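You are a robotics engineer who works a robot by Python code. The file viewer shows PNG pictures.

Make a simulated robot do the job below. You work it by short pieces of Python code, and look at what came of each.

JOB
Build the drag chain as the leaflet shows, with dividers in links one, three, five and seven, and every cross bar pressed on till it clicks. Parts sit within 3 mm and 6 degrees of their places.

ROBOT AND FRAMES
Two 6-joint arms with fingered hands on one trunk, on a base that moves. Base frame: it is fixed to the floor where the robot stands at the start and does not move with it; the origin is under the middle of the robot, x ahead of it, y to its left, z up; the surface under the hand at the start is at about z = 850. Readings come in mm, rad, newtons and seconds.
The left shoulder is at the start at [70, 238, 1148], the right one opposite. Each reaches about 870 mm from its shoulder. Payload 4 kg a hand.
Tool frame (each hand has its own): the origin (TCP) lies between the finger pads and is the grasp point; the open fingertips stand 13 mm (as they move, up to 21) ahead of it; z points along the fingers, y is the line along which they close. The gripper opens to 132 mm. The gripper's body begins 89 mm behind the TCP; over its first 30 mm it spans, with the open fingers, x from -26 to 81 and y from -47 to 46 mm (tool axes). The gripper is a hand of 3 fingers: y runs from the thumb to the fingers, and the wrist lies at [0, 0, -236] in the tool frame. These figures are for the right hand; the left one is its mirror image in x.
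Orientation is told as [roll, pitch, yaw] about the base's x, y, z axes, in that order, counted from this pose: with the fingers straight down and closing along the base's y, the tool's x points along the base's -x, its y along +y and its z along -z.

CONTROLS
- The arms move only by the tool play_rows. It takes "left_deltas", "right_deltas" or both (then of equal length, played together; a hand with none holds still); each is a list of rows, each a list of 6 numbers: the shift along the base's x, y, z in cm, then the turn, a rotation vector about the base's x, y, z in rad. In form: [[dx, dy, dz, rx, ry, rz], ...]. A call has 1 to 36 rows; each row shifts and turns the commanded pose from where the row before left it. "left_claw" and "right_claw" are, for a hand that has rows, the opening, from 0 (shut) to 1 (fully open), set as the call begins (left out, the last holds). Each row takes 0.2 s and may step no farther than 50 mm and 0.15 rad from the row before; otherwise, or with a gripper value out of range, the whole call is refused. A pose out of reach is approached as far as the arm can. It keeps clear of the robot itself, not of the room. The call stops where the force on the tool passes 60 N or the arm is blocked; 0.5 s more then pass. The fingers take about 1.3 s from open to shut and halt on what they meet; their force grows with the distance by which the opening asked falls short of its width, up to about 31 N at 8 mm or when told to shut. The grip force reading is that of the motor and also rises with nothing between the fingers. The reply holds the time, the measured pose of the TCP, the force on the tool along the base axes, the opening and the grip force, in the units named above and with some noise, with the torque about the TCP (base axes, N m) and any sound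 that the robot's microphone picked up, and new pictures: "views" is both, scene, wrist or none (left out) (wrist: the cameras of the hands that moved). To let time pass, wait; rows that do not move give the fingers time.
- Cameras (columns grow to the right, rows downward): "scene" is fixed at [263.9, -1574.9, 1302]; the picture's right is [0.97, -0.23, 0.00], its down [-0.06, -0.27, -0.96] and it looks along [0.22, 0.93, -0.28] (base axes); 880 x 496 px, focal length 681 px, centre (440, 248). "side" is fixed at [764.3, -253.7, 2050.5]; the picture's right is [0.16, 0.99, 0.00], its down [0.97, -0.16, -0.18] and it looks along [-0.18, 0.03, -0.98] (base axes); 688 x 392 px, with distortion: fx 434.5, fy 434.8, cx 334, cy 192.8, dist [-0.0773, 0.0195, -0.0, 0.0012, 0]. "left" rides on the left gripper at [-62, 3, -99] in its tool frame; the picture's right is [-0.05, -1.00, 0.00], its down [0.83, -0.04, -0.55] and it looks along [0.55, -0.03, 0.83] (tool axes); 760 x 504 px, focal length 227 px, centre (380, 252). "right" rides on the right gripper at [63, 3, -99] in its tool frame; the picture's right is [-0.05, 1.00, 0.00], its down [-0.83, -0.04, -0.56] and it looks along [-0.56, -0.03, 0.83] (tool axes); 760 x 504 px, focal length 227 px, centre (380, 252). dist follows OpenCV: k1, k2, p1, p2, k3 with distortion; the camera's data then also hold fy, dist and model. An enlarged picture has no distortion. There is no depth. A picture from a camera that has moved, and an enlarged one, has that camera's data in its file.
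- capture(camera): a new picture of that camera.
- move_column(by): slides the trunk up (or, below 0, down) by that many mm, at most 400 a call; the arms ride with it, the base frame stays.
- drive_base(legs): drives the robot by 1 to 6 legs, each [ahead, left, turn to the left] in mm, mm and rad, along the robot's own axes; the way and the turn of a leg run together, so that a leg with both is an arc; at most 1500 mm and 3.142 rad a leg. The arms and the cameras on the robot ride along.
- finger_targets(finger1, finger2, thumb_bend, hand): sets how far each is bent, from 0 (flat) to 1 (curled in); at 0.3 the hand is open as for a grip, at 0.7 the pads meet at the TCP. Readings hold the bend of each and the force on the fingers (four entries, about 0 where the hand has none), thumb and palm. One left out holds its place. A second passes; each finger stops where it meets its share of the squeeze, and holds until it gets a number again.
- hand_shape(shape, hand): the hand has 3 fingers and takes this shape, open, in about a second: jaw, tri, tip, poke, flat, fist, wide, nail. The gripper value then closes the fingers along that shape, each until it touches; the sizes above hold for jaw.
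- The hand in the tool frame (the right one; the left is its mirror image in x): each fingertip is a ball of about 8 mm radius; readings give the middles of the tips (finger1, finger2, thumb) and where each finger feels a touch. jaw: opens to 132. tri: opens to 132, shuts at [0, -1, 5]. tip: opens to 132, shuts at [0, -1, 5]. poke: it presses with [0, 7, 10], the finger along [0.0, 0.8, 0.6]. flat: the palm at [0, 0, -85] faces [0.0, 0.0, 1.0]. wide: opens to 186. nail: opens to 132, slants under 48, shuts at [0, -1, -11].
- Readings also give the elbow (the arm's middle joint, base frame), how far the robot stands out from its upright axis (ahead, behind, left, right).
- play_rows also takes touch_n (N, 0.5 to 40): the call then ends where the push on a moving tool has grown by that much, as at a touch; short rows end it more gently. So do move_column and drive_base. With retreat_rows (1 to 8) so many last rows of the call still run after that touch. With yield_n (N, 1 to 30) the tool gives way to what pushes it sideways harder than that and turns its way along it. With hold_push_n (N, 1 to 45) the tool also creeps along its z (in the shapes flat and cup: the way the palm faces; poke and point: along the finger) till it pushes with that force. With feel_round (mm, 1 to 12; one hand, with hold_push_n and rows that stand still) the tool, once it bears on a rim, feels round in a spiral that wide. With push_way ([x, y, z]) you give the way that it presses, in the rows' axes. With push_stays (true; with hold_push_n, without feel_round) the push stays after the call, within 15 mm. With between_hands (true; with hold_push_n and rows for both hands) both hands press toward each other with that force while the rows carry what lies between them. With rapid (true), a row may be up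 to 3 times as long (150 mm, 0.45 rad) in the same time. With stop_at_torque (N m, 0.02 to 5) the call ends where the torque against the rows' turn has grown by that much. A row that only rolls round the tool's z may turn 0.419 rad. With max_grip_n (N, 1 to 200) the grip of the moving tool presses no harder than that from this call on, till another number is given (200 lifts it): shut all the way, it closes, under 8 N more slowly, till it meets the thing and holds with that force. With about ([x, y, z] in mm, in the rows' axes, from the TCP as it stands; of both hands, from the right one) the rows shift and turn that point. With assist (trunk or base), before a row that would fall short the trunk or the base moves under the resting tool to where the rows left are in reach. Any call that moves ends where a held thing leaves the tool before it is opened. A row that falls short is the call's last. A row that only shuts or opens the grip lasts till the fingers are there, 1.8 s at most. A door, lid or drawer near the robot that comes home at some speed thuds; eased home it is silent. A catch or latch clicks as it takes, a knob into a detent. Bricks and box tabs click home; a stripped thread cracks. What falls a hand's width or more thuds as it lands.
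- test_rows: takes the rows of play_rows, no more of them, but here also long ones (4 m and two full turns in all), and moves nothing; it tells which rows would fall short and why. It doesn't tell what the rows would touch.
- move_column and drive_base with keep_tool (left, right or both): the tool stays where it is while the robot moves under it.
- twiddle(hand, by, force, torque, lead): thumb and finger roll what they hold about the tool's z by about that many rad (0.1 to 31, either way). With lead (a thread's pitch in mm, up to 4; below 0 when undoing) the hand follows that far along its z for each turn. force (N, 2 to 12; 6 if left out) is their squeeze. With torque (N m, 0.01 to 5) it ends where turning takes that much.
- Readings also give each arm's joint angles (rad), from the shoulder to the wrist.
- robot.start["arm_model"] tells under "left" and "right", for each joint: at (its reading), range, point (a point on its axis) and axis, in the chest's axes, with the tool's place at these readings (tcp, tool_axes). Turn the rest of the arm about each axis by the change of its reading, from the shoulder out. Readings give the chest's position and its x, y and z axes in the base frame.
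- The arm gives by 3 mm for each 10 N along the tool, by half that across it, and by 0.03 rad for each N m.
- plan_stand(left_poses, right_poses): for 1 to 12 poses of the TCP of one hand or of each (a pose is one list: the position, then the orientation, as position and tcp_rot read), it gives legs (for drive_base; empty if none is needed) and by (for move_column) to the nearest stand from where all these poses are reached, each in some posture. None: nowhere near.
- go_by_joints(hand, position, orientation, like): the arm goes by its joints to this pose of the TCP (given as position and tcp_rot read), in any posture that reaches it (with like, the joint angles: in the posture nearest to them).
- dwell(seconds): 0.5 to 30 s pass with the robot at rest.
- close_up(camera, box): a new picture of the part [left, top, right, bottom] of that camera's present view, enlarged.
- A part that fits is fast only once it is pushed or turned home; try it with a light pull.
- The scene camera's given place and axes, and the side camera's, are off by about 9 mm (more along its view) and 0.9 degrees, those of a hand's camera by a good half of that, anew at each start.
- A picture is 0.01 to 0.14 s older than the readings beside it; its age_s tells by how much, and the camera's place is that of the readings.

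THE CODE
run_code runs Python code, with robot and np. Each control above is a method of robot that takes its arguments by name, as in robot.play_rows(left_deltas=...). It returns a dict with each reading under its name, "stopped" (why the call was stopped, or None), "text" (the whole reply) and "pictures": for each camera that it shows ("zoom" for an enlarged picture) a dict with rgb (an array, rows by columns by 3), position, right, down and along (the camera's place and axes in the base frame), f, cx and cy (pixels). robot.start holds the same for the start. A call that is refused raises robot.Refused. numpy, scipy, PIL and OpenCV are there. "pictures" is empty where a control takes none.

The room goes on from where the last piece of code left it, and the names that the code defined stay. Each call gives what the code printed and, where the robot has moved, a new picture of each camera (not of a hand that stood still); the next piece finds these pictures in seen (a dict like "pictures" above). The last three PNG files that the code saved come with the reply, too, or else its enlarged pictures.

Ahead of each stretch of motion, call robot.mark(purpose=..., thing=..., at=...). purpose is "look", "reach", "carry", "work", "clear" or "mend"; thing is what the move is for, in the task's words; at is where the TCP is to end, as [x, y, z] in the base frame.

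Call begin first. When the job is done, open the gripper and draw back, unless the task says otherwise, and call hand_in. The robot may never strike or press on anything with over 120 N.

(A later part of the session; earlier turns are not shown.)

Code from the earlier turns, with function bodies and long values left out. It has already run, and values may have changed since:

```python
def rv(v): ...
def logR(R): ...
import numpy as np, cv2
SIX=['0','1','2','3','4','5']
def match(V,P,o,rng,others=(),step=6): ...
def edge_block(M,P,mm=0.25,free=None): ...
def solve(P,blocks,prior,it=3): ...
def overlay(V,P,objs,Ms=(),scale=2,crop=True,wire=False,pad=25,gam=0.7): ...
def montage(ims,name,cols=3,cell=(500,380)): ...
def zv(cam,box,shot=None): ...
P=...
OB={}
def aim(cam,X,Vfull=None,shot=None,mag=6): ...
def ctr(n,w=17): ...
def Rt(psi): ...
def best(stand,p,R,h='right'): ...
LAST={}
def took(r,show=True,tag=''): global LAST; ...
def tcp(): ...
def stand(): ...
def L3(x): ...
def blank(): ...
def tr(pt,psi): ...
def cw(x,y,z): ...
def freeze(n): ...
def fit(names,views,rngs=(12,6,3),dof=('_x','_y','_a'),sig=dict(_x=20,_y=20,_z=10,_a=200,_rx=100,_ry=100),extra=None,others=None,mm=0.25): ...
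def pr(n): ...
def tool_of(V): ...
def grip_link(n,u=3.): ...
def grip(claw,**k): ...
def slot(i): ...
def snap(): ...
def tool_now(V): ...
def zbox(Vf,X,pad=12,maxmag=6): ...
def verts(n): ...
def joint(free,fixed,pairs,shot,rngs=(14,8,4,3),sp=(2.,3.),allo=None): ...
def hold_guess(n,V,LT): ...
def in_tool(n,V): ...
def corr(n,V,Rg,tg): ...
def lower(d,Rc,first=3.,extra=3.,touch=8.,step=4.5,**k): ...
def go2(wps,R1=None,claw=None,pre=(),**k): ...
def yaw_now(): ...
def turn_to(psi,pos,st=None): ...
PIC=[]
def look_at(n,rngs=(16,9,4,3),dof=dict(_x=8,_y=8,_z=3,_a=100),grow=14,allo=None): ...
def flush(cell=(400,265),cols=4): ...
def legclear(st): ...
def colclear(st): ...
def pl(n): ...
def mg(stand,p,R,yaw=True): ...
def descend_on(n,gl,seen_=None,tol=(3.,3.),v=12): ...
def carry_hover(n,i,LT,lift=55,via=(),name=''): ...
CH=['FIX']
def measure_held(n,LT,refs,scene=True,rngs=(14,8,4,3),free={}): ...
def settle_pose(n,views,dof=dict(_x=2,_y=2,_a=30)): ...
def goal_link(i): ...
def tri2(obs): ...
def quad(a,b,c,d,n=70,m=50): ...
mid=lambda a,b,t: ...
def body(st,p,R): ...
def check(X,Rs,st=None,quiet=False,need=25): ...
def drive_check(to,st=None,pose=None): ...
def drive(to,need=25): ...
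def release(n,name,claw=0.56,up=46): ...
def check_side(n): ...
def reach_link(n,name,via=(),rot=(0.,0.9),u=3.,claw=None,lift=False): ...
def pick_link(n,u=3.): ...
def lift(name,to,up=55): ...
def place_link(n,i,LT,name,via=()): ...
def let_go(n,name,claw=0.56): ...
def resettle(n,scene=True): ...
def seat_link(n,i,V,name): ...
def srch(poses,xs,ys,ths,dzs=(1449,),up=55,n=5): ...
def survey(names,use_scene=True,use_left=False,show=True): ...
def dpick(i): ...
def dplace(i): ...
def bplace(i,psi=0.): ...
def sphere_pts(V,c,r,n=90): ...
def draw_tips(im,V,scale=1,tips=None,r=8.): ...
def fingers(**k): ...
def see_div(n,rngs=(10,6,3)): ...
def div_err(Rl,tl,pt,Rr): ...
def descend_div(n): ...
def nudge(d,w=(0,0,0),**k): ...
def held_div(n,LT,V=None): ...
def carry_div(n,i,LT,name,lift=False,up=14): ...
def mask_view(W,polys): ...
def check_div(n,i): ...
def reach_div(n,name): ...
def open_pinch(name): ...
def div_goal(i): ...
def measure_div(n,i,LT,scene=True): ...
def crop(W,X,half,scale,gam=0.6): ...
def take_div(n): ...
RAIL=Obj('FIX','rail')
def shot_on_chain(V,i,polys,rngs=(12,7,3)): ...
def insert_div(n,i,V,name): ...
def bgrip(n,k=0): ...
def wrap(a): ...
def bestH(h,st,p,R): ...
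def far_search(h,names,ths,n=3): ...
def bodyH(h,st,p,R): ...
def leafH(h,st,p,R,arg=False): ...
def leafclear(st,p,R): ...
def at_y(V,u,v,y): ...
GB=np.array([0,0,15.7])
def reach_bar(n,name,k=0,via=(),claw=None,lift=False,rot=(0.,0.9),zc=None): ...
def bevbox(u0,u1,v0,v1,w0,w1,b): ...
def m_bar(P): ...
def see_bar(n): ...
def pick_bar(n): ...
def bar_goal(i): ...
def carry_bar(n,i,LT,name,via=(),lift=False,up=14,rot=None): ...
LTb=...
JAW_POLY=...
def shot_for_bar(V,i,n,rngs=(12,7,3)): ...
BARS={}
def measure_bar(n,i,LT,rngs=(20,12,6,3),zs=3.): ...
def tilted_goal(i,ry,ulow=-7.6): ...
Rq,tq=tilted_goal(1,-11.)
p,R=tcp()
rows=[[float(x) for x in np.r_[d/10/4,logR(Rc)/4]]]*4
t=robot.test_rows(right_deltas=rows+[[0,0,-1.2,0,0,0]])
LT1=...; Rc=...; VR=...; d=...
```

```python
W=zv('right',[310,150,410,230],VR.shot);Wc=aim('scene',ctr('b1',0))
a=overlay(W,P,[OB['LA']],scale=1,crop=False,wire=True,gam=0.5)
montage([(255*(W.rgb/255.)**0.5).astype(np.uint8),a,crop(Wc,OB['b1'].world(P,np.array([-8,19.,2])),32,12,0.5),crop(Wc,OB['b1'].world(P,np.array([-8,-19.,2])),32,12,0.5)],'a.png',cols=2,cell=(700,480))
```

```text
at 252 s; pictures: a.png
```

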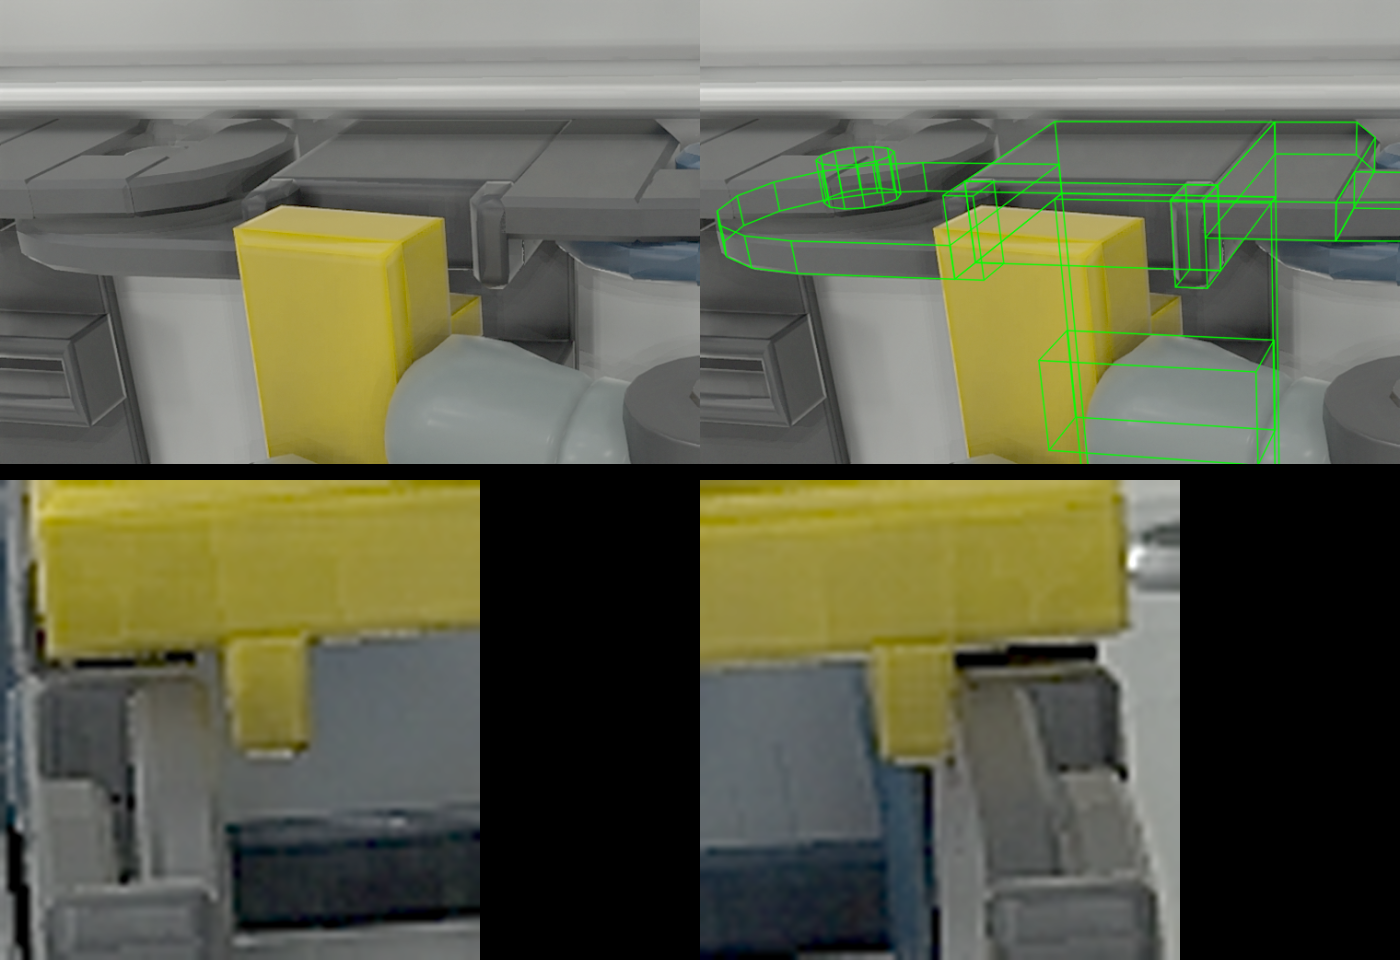

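```python
try:
    LT1=in_tool('b1',VR)
    r=took(robot.play_rows(right_deltas=[[-0.07,0.05,0.,0,0,0]]+[[0,0,-0.17,0,0,0]]*4,touch_n=3.5),tag='lower');print(r['right_fingertips'],r['right_finger forces'])
    VR=measure_bar('b1',1,LT1,rngs=(12,6,3))
finally: flush(cell=(560,400))
```

```text
lower t 253.2 pos [312.2, -136.0, 899.1] rot [-0.276, 0.026, -0.016] F [0.3, -0.2, 0.4] w 11.1 g 30.8 STOP:stopped in row 4 (right hand): the force on the tool changed by as much as was asked; the commanded pose now lies on the row's line, as far along as the tool got 
[[12.5, 6.7, 2.5], [-12.1, 7.3, 3.7], [-0.3, -9.9, 2.0]] [9.4, 13.4, 0.0, 0.0, 28.9, 0.0]
  fit FIX 76/152 0.08 LA 12/73 0.03 LB 52/96 0.06 LG 66/74 0.07 shot [-0.11  0.71 -0.85 -0.28 -0.45  0.22] link moved [0.05 0.03]
  fit right 105/253 0.08 scene 98/142 0.08
b1 x 313.52 y -144.83 z 28.61 yaw 89.45 rx -1.05 ry -11.46
  seat face off goal [0.13 0.18 6.04] in tool [-1.82  1.19 18.76]
at 253 s; pictures: scene, side, a.png
```

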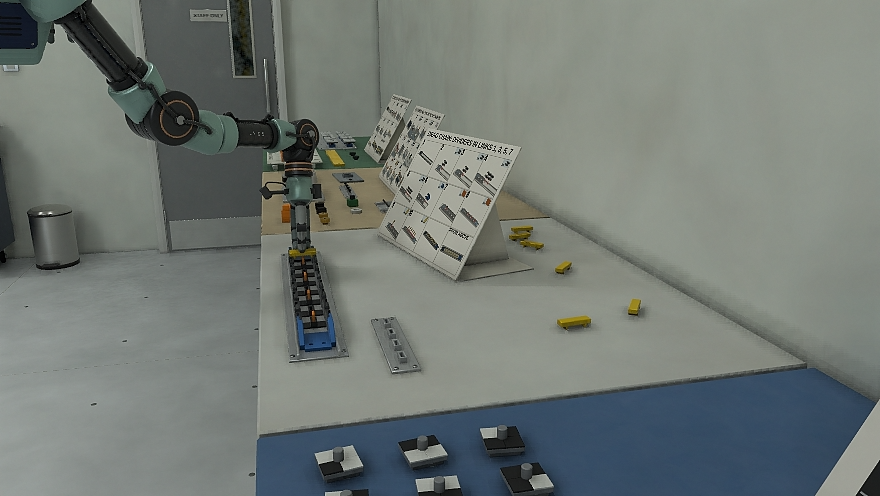

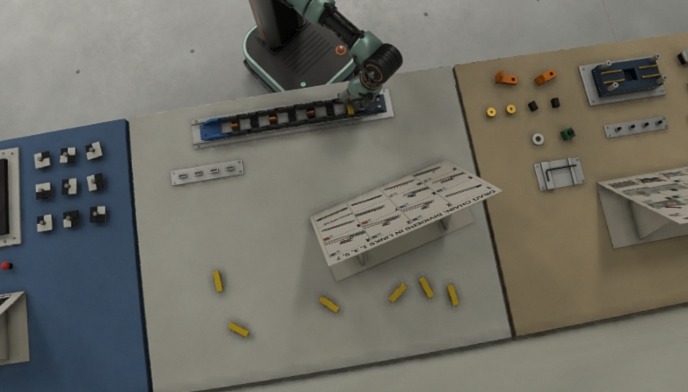

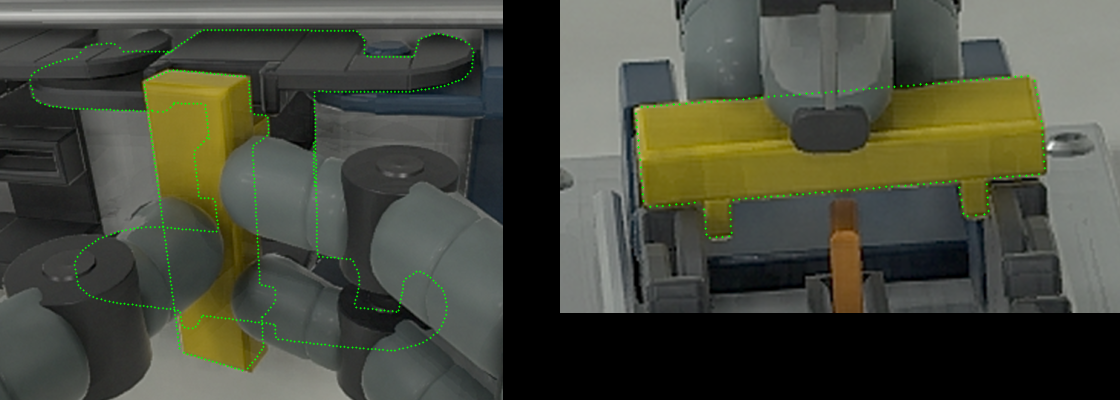

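```python
def ends(n,L):
    V=snap();W=zv('right',[310,150,410,230],V.shot);Wc=aim('scene',ctr(n,0));Ws=aim('side',ctr(n,10));Wf=zv('right',[330,240,430,310],V.shot)
    g=lambda W:(255*(W.rgb/255.)**0.5).astype(np.uint8)
    montage([g(W)[100:400,150:650],g(Wf)[50:350,100:600],crop(Ws,ctr(n,10),70,4,0.6),crop(Wc,OB[n].world(P,np.array([-8,19.,2])),32,12,0.5),crop(Wc,OB[n].world(P,np.array([-8,-19.,2])),32,12,0.5)],'a.png',cols=3,cell=(520,420))
ends('b1','LA');print(LAST['text'][LAST['text'].find('right_position'):LAST['text'].find('right_joint')])
```

```text
right_position: [312.2, -136.0, 899.1]
right_tcp_rot: [-0.276, 0.026, -0.016]
right_force: [0.3, -0.2, 0.4]
right_moment: [0.04, 0.02, 0.01]
right_grip_width: 11.1
right_gripper_force: 30.8
right_shape: tip
right_bend: [0.71, 0.71, 0.67]
right_finger forces: [9.4, 13.4, 0.0, 0.0, 28.9, 0.0]
right_fingertips: [[12.5, 6.7, 2.5], [-12.1, 7.3, 3.7], [-0.3, -9.9, 2.0]]
right_touch: [[8.1, 3.8, 8.8], [-11.2, 3.2, 7.3], [-2.2, -10.9, 11.9]]
at 253 s; pictures: a.png
```

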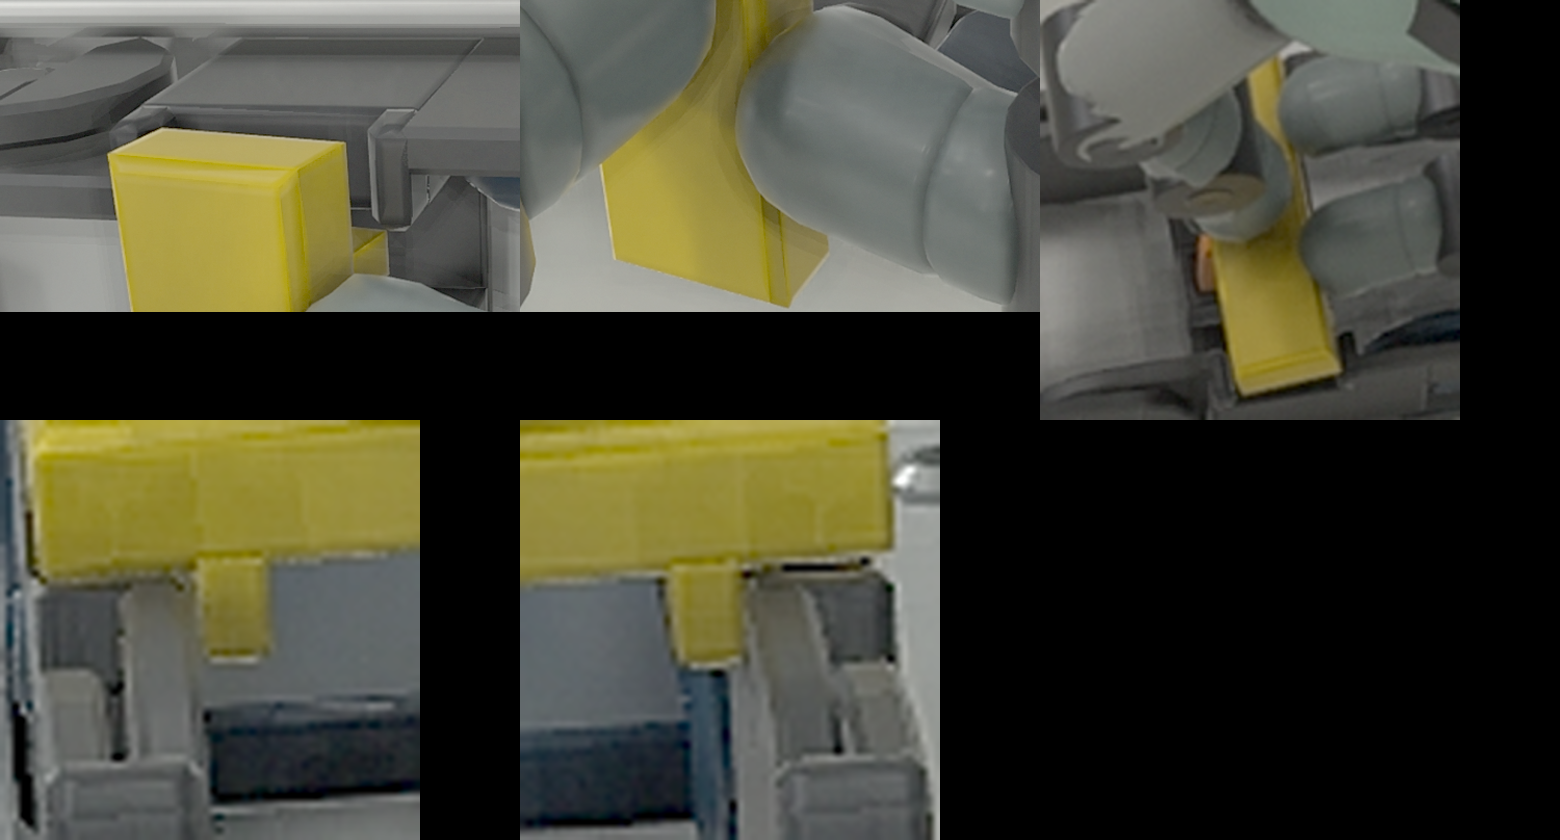

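```python
try:
    LT1=in_tool('b1',VR);robot.mark(purpose='work',thing='cross bar on link one',at=L3(tcp()[0]-[0,0,6]))
    r=took(robot.play_rows(right_deltas=[[0,0,-0.15,0,0,0]]*5+[[0.]*6]*2),tag='press');print(r['right_fingertips'],r['right_finger forces'],r['right_moment'])
    VR=measure_bar('b1',1,LT1,rngs=(16,10,6,3))
finally: flush(cell=(560,400))
```

```text
press t 254.6 pos [311.4, -134.8, 894.1] rot [-0.277, 0.026, -0.018] F [-0.3, -0.2, 6.0] w 11.1 g 31.0  
[[12.5, 6.7, 2.5], [-12.1, 7.3, 3.7], [-0.3, -9.9, 2.0]] [10.5, 12.9, 0.0, 0.0, 29.7, 0.0] [-0.08, 0.04, 0.0]
  fit FIX 67/152 0.08 LA 11/77 0.06 LB 55/97 0.08 LG 65/77 0.07 shot [-1.36  0.85  0.33  0.    0.06 -0.01] link moved [-0.03  0.14]
  fit right 90/254 0.06 scene 69/144 0.08
b1 x 313.61 y -144.23 z 24.04 yaw 89.88 rx -0.36 ry -11.91
  seat face off goal [0.05 0.76 1.49] in tool [-1.69  1.21 18.67]
at 255 s; pictures: scene, right, side, a.png
```

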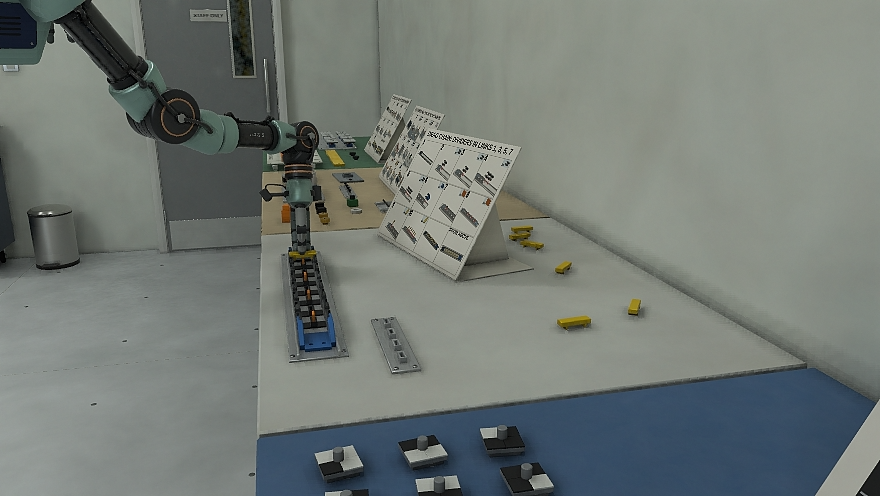

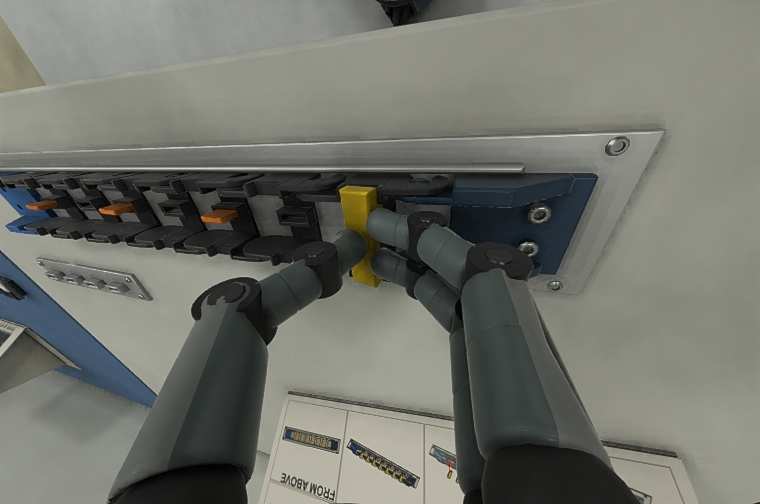

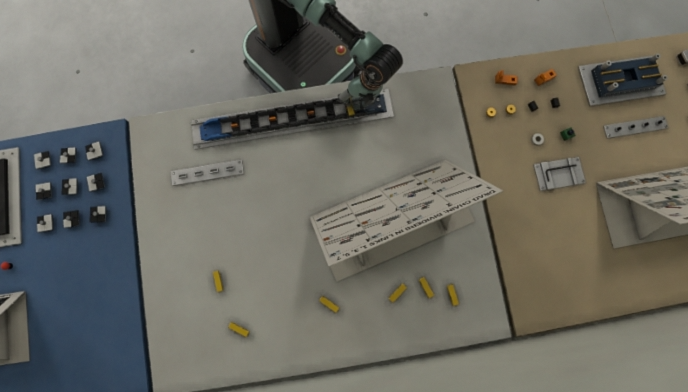

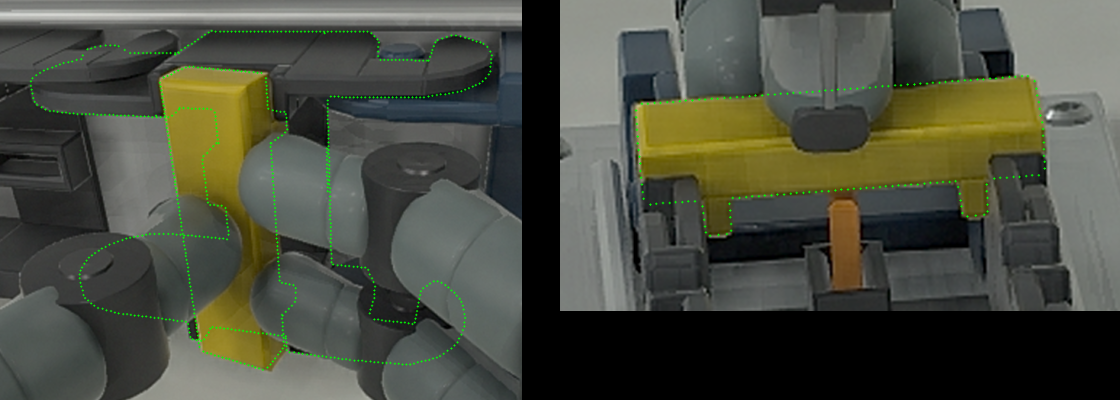

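```python
def bar_rest(n,i,show=True,tips=False):
    """pose of a bar that lies on link i, from the fixed cameras"""
    Rg,tg=bar_goal(i);OB[n].set(P,Rg,tg);Wc=aim('scene',ctr(n,8));Ws=aim('side',ctr(n,8))
    pri={n+d:(P[n+d],s) for d,s in dict(_x=1.5,_y=1.5,_z=3,_a=30,_rx=60,_ry=150).items()}
    oc=[OB[m] for m in CH[i:i+2]]
    for rng in (12,6,3):
        Ms=[match(Wc,P,OB[n],rng,oc+[OB[b] for j,b in BARS.items() if j>i],step=3),match(Ws,P,OB[n],min(rng,5),(),step=3)];Ms=[m for m in Ms if m];B=[edge_block(M,P,0.15) for M in Ms];solve(P,B,pri,3)
    Rl,tl=OB[n].pose(P);c=np.array([0,0,14.]);e=tl+Rl@c-tg-c
    print('  bar',i,'top off seat',e,'yaw %.1f rx %.1f ry %.1f'%tuple(np.degrees(logR(Rg.T@Rl))[[2,0,1]]),' '.join('%s %d/%d %.2f'%(M['V'].cam,len(M['i']),M['N'],np.median(abs(b[0](P))*M['sig']*M['mmpx'])) for b,M in zip(B,Ms)))
    if show: PIC.append(overlay(Wc,P,[OB[n]],scale=3,pad=30))
    return e
try:
    robot.mark(purpose='reach',thing='top of the cross bar on link one',at=L3(bar_goal(1)[1]+[0,-19,27]))
    r=took(robot.play_rows(right_deltas=[[0.03,0,0.2,0,0,0],[0.1,0,0.25,0,0,0],[0.05,0,0.5,0,0,0],[0,0,0.7,0,0,0]],right_claw=0.17),tag='open');print(r['right_fingertips'])
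    Rg,tg=bar_goal(1);top=tg+[0,0,14.3];fy=np.mean([t[1] for t in r['right_fingertips'][:2]]);hv=top+[0,-fy-1.5,12.7+7]
    go2([hv],Rt(np.arctan2(Rg[1,0],Rg[0,0])-np.pi/2),v=8,w=0.08)
    bar_rest('b1',1);print(LAST['right_fingertips'])
finally: flush(cell=(700,500))
```

```text
open t 255.8 pos [313.7, -135.9, 908.6] rot [-0.273, 0.026, -0.018] F [-0.4, 0.5, 0.8] w 21.6 g 0.0  
[[11.7, 19.5, 6.2], [-12.2, 20.4, 5.1], [0.0, -20.7, 3.6]]
go(m0.09) t 257.4 pos [313.3, -163.9, 909.7] rot [-0.004, 0.003, -0.008] F [0.2, 0.0, -0.6] w 22.0 g 0.1  
  bar 1 top off seat [0.27 0.22 1.32] yaw 1.5 rx 0.3 ry -1.7 scene 75/101 0.06 side 43/104 0.18
[[12.0, 19.0, 5.5], [-12.2, 20.4, 5.1], [-0.2, -19.9, 4.0]]
at 257 s; pictures: scene, right, side, a.png
```

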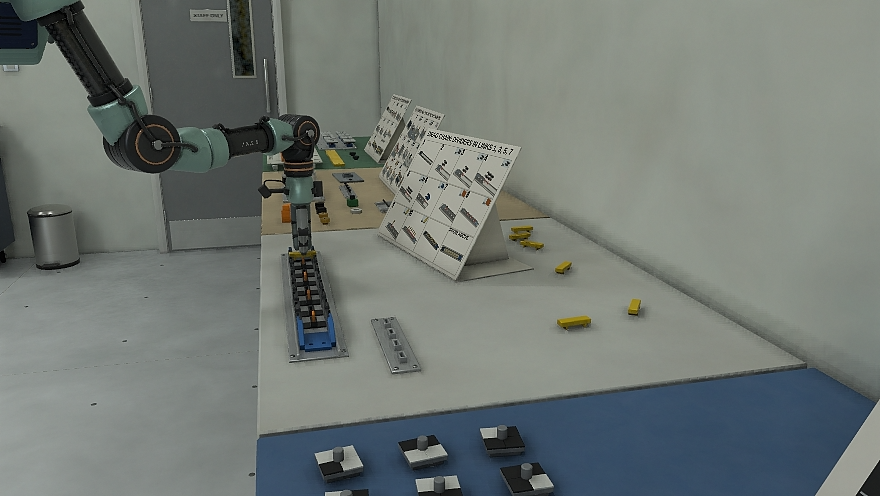

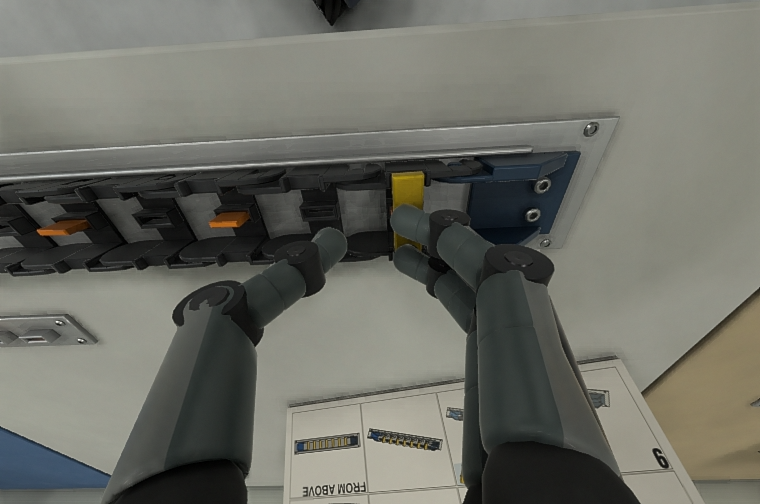

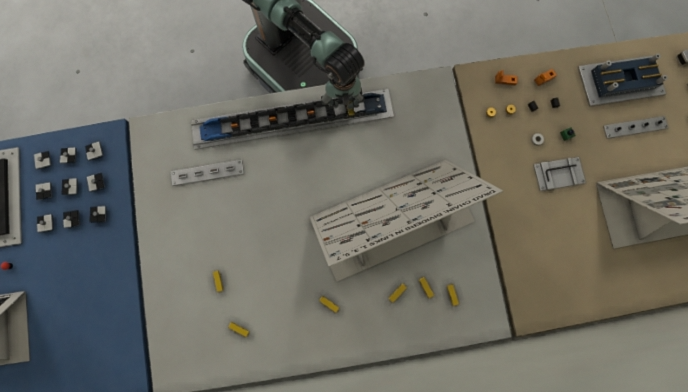

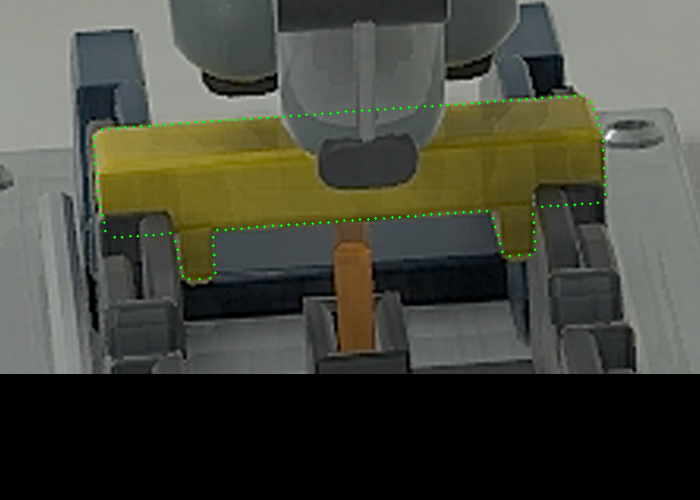

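```python
import inspect
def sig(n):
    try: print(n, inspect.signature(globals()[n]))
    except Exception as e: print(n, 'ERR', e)
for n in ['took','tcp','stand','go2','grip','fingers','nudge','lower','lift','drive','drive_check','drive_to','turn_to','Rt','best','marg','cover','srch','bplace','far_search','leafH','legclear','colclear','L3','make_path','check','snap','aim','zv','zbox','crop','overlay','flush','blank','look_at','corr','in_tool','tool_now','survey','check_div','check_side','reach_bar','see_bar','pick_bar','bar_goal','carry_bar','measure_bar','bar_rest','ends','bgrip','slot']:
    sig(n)
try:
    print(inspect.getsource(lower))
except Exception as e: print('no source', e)
print(tcp(), stand())
print(LAST.keys())
print(LAST['text'])
blank()
```

```text
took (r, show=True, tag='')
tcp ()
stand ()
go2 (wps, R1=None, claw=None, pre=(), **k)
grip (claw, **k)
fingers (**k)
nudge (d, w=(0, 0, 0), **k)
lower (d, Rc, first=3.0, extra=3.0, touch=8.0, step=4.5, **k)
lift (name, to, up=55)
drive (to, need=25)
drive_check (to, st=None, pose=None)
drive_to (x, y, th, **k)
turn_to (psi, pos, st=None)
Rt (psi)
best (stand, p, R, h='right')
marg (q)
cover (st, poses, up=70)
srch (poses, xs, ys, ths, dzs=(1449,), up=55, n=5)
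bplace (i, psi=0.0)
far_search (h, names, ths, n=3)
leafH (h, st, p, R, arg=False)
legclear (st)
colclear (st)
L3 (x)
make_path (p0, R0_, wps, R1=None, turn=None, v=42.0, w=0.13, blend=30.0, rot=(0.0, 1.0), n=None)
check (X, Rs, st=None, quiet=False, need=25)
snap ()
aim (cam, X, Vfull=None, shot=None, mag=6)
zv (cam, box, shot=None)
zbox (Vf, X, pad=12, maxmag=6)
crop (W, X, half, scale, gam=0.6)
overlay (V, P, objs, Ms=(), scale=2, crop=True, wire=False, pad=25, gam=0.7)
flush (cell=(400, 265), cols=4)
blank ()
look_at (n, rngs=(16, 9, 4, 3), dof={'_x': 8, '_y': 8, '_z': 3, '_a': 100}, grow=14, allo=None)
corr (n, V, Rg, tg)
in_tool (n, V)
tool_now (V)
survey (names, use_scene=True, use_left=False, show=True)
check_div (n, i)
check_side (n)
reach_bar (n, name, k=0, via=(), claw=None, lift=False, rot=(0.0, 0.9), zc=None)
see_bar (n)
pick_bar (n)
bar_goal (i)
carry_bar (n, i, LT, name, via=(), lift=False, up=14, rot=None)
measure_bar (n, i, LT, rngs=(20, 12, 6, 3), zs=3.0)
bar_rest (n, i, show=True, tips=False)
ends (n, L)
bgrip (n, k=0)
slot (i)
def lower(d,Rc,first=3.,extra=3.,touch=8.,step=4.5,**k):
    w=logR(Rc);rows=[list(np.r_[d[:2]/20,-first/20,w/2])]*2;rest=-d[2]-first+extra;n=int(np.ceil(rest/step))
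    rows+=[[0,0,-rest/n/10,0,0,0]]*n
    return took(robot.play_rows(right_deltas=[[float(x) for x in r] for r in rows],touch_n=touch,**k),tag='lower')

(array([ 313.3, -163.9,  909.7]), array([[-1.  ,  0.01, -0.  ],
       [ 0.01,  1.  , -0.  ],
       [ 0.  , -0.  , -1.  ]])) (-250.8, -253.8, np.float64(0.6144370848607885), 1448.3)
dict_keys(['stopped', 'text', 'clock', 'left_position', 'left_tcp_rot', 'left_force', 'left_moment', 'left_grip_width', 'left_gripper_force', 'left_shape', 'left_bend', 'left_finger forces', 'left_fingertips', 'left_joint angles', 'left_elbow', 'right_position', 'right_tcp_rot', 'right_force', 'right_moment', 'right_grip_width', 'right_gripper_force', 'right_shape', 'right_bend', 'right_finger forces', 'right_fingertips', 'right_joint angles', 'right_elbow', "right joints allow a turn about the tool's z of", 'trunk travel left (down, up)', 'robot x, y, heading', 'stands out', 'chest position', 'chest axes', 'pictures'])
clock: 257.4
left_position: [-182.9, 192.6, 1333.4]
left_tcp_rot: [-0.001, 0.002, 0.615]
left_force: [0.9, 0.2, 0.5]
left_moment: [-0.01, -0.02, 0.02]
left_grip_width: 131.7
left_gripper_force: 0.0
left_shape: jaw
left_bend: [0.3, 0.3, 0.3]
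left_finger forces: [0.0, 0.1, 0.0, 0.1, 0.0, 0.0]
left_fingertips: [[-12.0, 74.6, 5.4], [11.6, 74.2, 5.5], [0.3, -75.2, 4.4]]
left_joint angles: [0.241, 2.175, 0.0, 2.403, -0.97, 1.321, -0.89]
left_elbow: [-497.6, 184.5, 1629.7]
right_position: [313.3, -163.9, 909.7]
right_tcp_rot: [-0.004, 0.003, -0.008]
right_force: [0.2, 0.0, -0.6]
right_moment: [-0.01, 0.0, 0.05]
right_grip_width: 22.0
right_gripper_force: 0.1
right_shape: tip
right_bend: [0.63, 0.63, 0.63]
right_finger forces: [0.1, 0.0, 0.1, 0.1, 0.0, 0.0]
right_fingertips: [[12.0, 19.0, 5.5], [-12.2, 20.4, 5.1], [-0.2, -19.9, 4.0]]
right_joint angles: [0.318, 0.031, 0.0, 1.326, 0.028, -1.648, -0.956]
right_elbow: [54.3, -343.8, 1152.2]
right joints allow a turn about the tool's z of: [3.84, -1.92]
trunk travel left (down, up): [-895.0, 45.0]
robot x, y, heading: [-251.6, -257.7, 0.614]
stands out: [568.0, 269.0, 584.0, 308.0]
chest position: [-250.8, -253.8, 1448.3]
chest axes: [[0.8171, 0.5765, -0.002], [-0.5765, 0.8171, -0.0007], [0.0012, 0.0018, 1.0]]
at 257 s; pictures: none, as the robot has not moved
```

```python
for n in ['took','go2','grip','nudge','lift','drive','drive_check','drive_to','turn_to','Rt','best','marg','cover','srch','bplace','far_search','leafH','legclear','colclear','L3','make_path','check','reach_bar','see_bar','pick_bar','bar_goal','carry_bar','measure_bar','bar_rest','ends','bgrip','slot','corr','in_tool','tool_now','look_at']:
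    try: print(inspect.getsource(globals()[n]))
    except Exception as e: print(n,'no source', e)
print(GB)
blank()
```

```text
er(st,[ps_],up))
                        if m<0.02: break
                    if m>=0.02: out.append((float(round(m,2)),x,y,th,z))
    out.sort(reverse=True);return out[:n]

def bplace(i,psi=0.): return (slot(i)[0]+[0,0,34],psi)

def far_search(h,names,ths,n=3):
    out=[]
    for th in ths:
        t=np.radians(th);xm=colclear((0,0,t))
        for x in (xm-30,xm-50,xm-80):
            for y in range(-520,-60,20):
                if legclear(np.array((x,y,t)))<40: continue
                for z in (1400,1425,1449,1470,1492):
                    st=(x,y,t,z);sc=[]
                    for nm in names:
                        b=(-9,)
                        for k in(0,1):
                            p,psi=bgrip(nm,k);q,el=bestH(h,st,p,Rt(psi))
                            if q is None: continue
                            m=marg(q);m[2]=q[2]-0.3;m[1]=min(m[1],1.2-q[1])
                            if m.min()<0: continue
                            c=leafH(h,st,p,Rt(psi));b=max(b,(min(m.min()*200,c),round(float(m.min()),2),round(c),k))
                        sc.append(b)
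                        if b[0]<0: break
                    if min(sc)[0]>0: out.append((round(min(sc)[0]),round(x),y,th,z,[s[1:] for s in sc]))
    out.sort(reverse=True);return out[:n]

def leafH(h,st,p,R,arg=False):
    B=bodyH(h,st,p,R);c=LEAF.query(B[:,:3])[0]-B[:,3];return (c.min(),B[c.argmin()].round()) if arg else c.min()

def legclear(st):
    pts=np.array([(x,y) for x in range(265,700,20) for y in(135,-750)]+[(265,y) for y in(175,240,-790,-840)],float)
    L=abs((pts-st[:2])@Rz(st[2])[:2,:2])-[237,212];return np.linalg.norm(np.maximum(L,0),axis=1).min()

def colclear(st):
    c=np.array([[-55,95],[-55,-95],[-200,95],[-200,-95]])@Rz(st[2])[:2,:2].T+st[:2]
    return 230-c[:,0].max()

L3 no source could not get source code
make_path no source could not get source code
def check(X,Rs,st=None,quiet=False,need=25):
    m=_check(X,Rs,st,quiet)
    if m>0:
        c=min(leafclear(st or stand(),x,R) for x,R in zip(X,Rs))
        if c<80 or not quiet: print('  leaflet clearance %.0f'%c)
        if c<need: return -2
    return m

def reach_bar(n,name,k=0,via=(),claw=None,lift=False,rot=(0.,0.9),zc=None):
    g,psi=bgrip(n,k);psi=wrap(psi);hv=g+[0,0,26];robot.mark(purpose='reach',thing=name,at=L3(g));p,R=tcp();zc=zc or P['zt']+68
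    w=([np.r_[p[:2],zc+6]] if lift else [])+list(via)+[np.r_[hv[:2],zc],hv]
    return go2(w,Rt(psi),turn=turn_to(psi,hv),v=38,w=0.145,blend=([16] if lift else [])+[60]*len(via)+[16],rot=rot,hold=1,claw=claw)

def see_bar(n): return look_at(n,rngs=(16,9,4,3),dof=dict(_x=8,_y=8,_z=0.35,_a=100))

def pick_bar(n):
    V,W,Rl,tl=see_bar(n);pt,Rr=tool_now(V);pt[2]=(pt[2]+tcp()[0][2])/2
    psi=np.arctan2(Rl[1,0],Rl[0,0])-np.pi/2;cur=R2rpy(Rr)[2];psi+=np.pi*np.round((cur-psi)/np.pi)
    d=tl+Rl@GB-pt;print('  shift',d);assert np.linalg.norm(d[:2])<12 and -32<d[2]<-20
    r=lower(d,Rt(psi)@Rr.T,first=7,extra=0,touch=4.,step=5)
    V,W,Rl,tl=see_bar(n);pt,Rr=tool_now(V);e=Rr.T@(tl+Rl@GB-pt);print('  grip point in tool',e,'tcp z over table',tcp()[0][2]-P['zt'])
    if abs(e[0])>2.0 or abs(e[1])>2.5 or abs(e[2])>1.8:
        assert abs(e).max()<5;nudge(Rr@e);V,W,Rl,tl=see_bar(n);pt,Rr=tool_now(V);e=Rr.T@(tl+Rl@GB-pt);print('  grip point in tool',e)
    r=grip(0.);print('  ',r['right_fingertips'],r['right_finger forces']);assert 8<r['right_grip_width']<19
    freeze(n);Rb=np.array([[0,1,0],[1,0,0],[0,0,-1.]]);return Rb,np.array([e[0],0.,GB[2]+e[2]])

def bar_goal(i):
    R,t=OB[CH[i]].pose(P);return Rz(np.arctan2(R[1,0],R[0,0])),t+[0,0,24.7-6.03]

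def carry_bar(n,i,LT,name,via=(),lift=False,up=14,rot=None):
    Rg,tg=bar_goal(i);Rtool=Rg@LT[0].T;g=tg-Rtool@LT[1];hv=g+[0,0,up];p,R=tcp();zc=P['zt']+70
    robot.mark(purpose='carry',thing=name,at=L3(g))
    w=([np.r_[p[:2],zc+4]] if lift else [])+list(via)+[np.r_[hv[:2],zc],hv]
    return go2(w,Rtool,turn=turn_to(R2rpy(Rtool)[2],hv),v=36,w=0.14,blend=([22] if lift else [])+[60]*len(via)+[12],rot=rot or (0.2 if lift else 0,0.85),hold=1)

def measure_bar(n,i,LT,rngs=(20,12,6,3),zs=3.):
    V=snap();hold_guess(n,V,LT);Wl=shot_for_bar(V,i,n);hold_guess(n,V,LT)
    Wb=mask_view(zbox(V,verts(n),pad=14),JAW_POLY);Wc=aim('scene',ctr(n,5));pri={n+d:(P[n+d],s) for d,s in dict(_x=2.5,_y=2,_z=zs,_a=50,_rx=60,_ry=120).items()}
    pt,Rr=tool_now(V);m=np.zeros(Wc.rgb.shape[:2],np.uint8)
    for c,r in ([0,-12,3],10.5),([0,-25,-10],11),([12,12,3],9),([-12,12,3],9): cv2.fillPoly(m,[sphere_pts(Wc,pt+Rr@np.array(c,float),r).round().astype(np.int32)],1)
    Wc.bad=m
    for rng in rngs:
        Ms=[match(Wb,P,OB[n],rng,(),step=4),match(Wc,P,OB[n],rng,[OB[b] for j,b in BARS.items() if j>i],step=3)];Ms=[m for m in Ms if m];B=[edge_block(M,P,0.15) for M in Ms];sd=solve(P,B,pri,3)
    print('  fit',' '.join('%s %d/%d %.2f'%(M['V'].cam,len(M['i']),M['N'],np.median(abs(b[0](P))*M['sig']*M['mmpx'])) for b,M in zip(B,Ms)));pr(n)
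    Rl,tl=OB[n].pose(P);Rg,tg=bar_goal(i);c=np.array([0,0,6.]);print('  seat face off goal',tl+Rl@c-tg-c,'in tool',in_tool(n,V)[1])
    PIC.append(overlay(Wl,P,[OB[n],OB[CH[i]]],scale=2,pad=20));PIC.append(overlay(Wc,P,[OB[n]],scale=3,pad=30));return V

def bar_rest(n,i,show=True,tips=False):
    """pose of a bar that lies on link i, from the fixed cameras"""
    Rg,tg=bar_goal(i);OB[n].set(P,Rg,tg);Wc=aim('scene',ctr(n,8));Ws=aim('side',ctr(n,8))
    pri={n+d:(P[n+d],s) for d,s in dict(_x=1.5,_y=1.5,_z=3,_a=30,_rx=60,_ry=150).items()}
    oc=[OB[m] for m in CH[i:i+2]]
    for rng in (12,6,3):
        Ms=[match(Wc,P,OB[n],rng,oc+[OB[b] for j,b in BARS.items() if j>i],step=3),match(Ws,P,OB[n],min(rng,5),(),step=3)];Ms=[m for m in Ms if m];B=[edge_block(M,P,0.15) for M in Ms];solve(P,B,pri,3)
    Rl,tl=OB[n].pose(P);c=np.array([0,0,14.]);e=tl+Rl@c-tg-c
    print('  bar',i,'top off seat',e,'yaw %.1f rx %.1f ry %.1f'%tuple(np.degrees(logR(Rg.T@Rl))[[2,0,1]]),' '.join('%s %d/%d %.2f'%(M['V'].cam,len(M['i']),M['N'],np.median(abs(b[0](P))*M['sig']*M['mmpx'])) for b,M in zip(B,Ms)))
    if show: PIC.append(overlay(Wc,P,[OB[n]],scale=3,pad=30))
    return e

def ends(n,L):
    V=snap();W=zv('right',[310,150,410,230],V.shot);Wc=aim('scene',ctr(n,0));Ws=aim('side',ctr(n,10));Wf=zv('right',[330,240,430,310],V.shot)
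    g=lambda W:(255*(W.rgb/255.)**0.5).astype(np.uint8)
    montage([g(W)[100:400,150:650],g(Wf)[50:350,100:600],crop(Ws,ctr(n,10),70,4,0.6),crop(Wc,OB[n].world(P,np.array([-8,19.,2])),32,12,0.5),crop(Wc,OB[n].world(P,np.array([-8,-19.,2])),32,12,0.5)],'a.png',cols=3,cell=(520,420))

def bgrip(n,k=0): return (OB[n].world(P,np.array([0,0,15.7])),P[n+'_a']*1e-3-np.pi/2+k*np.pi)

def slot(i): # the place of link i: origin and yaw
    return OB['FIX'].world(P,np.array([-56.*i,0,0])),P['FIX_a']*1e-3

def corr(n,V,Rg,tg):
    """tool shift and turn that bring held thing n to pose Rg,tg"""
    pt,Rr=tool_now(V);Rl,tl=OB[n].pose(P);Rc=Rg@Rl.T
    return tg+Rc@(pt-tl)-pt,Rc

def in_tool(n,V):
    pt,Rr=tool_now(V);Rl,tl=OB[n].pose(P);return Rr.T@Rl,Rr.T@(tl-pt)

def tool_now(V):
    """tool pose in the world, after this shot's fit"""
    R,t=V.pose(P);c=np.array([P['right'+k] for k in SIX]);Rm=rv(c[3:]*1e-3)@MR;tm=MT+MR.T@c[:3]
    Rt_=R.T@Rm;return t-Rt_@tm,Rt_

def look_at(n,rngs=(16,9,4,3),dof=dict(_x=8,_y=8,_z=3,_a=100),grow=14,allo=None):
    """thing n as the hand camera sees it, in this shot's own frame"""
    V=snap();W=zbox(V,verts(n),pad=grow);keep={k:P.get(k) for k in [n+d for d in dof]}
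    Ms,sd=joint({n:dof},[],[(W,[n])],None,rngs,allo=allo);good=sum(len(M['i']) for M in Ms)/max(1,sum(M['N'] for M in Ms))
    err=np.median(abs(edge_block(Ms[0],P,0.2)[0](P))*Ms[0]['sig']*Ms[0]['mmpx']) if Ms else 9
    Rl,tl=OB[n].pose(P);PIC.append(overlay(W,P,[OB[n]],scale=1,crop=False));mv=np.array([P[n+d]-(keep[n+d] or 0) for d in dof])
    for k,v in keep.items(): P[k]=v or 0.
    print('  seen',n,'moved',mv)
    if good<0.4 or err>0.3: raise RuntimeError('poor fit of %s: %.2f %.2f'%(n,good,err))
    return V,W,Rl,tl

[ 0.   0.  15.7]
at 257 s; pictures: none, as the robot has not moved
```

```python
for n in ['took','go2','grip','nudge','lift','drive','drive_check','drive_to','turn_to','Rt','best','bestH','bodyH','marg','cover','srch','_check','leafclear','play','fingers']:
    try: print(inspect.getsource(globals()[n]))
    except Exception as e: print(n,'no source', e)
blank()
```

```text
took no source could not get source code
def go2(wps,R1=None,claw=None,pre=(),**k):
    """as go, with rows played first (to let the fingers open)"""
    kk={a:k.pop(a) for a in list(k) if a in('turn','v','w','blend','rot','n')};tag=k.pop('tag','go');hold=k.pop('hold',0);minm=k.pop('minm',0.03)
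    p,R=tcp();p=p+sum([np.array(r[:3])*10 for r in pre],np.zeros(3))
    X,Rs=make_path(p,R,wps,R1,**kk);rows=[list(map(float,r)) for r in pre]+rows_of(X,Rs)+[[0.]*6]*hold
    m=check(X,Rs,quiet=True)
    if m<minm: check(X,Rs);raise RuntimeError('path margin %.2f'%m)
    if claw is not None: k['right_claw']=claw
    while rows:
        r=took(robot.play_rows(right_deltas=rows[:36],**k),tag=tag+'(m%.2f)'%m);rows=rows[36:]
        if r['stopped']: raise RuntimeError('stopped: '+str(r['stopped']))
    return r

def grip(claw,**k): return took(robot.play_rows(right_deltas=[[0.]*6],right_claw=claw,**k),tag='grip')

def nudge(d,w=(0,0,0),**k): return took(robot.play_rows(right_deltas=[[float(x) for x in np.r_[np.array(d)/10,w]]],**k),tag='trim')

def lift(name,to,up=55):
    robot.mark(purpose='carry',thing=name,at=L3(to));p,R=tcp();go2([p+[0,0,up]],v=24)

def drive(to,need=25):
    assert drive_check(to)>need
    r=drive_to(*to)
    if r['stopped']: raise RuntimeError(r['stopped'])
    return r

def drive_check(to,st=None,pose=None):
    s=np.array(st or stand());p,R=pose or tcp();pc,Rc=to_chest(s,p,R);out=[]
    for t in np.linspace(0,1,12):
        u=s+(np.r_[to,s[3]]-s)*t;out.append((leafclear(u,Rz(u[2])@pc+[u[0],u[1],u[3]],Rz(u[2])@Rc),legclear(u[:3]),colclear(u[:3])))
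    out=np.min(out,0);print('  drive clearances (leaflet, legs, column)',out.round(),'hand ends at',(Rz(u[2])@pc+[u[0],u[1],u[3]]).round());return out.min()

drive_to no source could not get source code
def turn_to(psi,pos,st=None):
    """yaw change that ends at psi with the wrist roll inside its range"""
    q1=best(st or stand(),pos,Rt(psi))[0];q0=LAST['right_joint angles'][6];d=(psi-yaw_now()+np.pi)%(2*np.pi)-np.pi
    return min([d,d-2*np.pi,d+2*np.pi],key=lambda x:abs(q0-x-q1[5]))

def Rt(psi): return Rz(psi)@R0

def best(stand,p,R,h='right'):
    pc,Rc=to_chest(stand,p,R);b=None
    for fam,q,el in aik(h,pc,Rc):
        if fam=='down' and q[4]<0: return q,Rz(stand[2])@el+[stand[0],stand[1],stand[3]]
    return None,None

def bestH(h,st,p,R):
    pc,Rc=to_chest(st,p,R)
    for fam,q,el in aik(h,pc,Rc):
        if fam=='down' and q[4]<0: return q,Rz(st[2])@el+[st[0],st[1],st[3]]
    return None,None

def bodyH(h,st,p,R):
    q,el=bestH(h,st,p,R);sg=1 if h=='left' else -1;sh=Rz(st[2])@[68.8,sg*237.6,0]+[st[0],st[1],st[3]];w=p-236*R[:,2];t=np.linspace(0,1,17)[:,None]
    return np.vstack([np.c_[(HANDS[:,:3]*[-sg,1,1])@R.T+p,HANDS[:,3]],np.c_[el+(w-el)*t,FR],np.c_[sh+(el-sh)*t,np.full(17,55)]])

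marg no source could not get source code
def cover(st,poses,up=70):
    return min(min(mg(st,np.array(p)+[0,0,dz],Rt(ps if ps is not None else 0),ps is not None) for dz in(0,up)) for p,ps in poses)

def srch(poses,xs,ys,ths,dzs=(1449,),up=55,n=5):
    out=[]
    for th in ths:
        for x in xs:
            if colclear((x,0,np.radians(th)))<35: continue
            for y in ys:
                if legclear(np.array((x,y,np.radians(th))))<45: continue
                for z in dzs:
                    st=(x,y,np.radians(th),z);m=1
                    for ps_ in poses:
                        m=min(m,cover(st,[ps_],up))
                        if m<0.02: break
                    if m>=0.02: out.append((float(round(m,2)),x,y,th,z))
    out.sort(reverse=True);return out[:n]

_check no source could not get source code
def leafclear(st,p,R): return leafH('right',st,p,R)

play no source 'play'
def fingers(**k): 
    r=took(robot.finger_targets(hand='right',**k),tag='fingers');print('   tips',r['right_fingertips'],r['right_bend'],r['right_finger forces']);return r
at 257 s; pictures: none, as the robot has not moved
```

```python
p,R=tcp()
robot.mark(purpose='work',thing='cross bar on link one',at=L3(p-[0,0,8]))
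rows=[[0,0,-0.25,0,0,0]]*2+[[0,0,-0.15,0,0,0]]*7
r=took(robot.play_rows(right_deltas=rows,touch_n=25.),tag='press')
print(r['text'])
e=bar_rest('b1',1);flush()
```

```text
press t 259.7 pos [314.5, -161.7, 901.8] rot [0.007, -0.002, -0.005] F [-1.7, -0.2, 16.9] w 22.2 g 0.1  {'heard': 'snap'}
clock: 259.7
left_position: [-186.3, 191.5, 1333.2]
left_tcp_rot: [-0.002, 0.0, 0.615]
left_force: [0.7, -0.4, 0.2]
left_moment: [-0.03, -0.02, -0.01]
left_grip_width: 131.7
left_gripper_force: 0.1
left_shape: jaw
left_bend: [0.3, 0.3, 0.3]
left_finger forces: [0.0, 0.1, 0.1, 0.0, 0.1, 0.1]
left_fingertips: [[-12.0, 74.6, 5.4], [11.6, 74.2, 5.5], [0.3, -75.2, 4.4]]
left_joint angles: [0.236, 2.176, 0.0, 2.402, -0.97, 1.318, -0.894]
left_elbow: [-495.7, 183.4, 1634.2]
right_position: [314.5, -161.7, 901.8]
right_tcp_rot: [0.007, -0.002, -0.005]
right_force: [-1.7, -0.2, 16.9]
right_moment: [0.24, 0.07, 0.04]
right_grip_width: 22.2
right_gripper_force: 0.1
right_shape: tip
right_bend: [0.65, 0.65, 0.63]
right_finger forces: [8.3, 8.1, 0.0, 0.1, 0.1, 0.1]
right_fingertips: [[12.3, 16.6, 3.9], [-12.6, 16.7, 4.0], [-0.2, -19.9, 4.0]]
right_touch: [[12.2, 14.8, 12.4], [-10.7, 15.9, 13.6], -]
right_joint angles: [0.321, 0.031, 0.0, 1.288, 0.037, -1.604, -0.96]
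right_elbow: [52.7, -344.3, 1153.9]
right joints allow a turn about the tool's z of: [3.84, -1.92]
trunk travel left (down, up): [-895.0, 45.0]
robot x, y, heading: [-251.7, -257.7, 0.614]
stands out: [568.0, 269.0, 585.0, 306.0]
chest position: [-252.8, -255.8, 1450.2]
chest axes: [[0.8171, 0.5765, 0.0002], [-0.5765, 0.8171, -0.0017], [-0.0011, 0.0013, 1.0]]
heard: snap
  bar 1 top off seat [-0.01 -0.01  0.1 ] yaw 1.7 rx 0.5 ry -2.0 scene 40/104 0.04 side 34/105 0.18
at 260 s; pictures: scene, right, side, a.png
```

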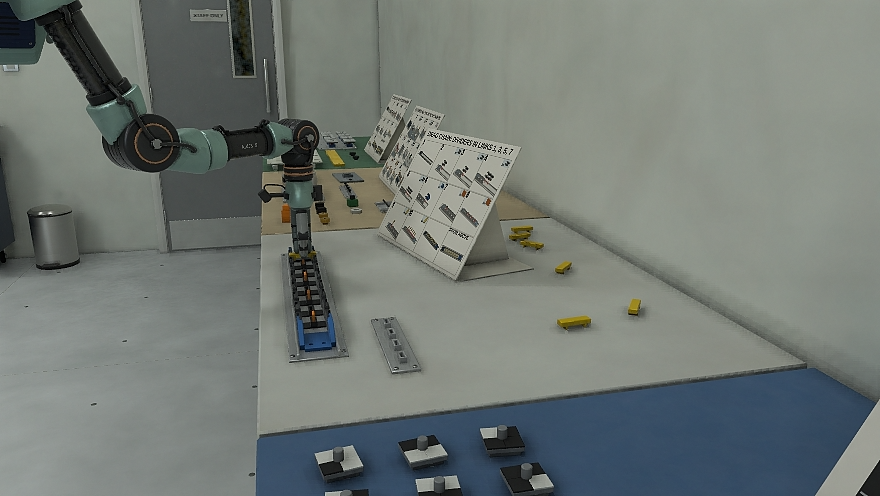

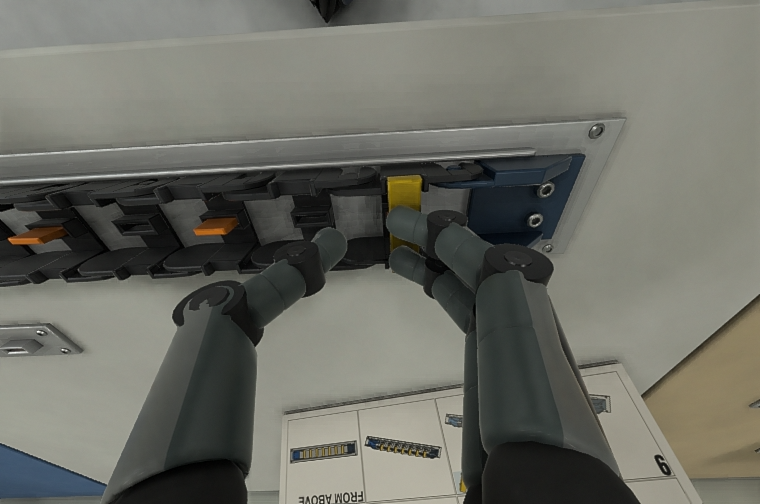

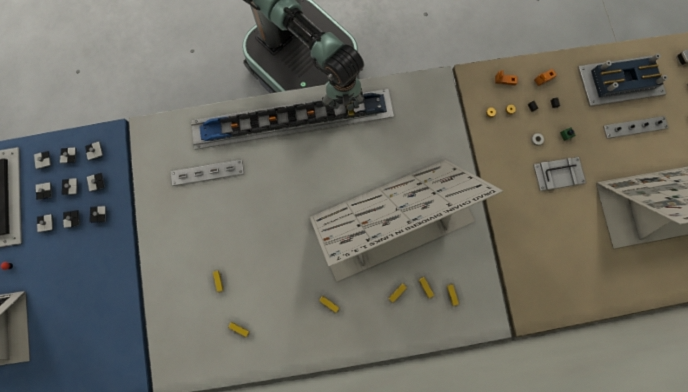

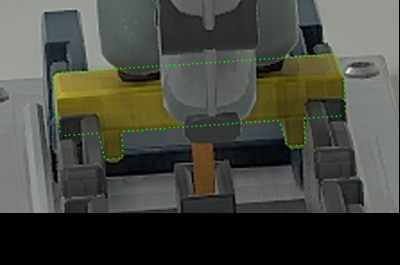

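```python
BARS[1]='b1'
Wc=aim('scene',ctr('b1',4))
V=snap()
W=zv('right',[360,155,460,215],V.shot)
g=lambda W:(255*(W.rgb/255.)**0.5).astype(np.uint8)
montage([g(W),crop(Wc,OB['b1'].world(P,np.array([-8,19.,4])),40,10,0.5),crop(Wc,OB['b1'].world(P,np.array([-8,-19.,4])),40,10,0.5)],'a.png',cols=3,cell=(600,500))
import PIL.Image as I
I.fromarray(overlay(Wc,P,[OB['b1'],OB['LA'],OB['LB']],scale=4,pad=10)).save('b.png')
pr('b1');pr('LA')
```

```text
b1 x 313.69 y -142.31 z 22.95 yaw 91.62 rx 0.45 ry -1.97
LA x 313.65 y -142.10 z 4.18 yaw 89.91 rx 0.00 ry 0.00
at 260 s; pictures: a.png, b.png
```

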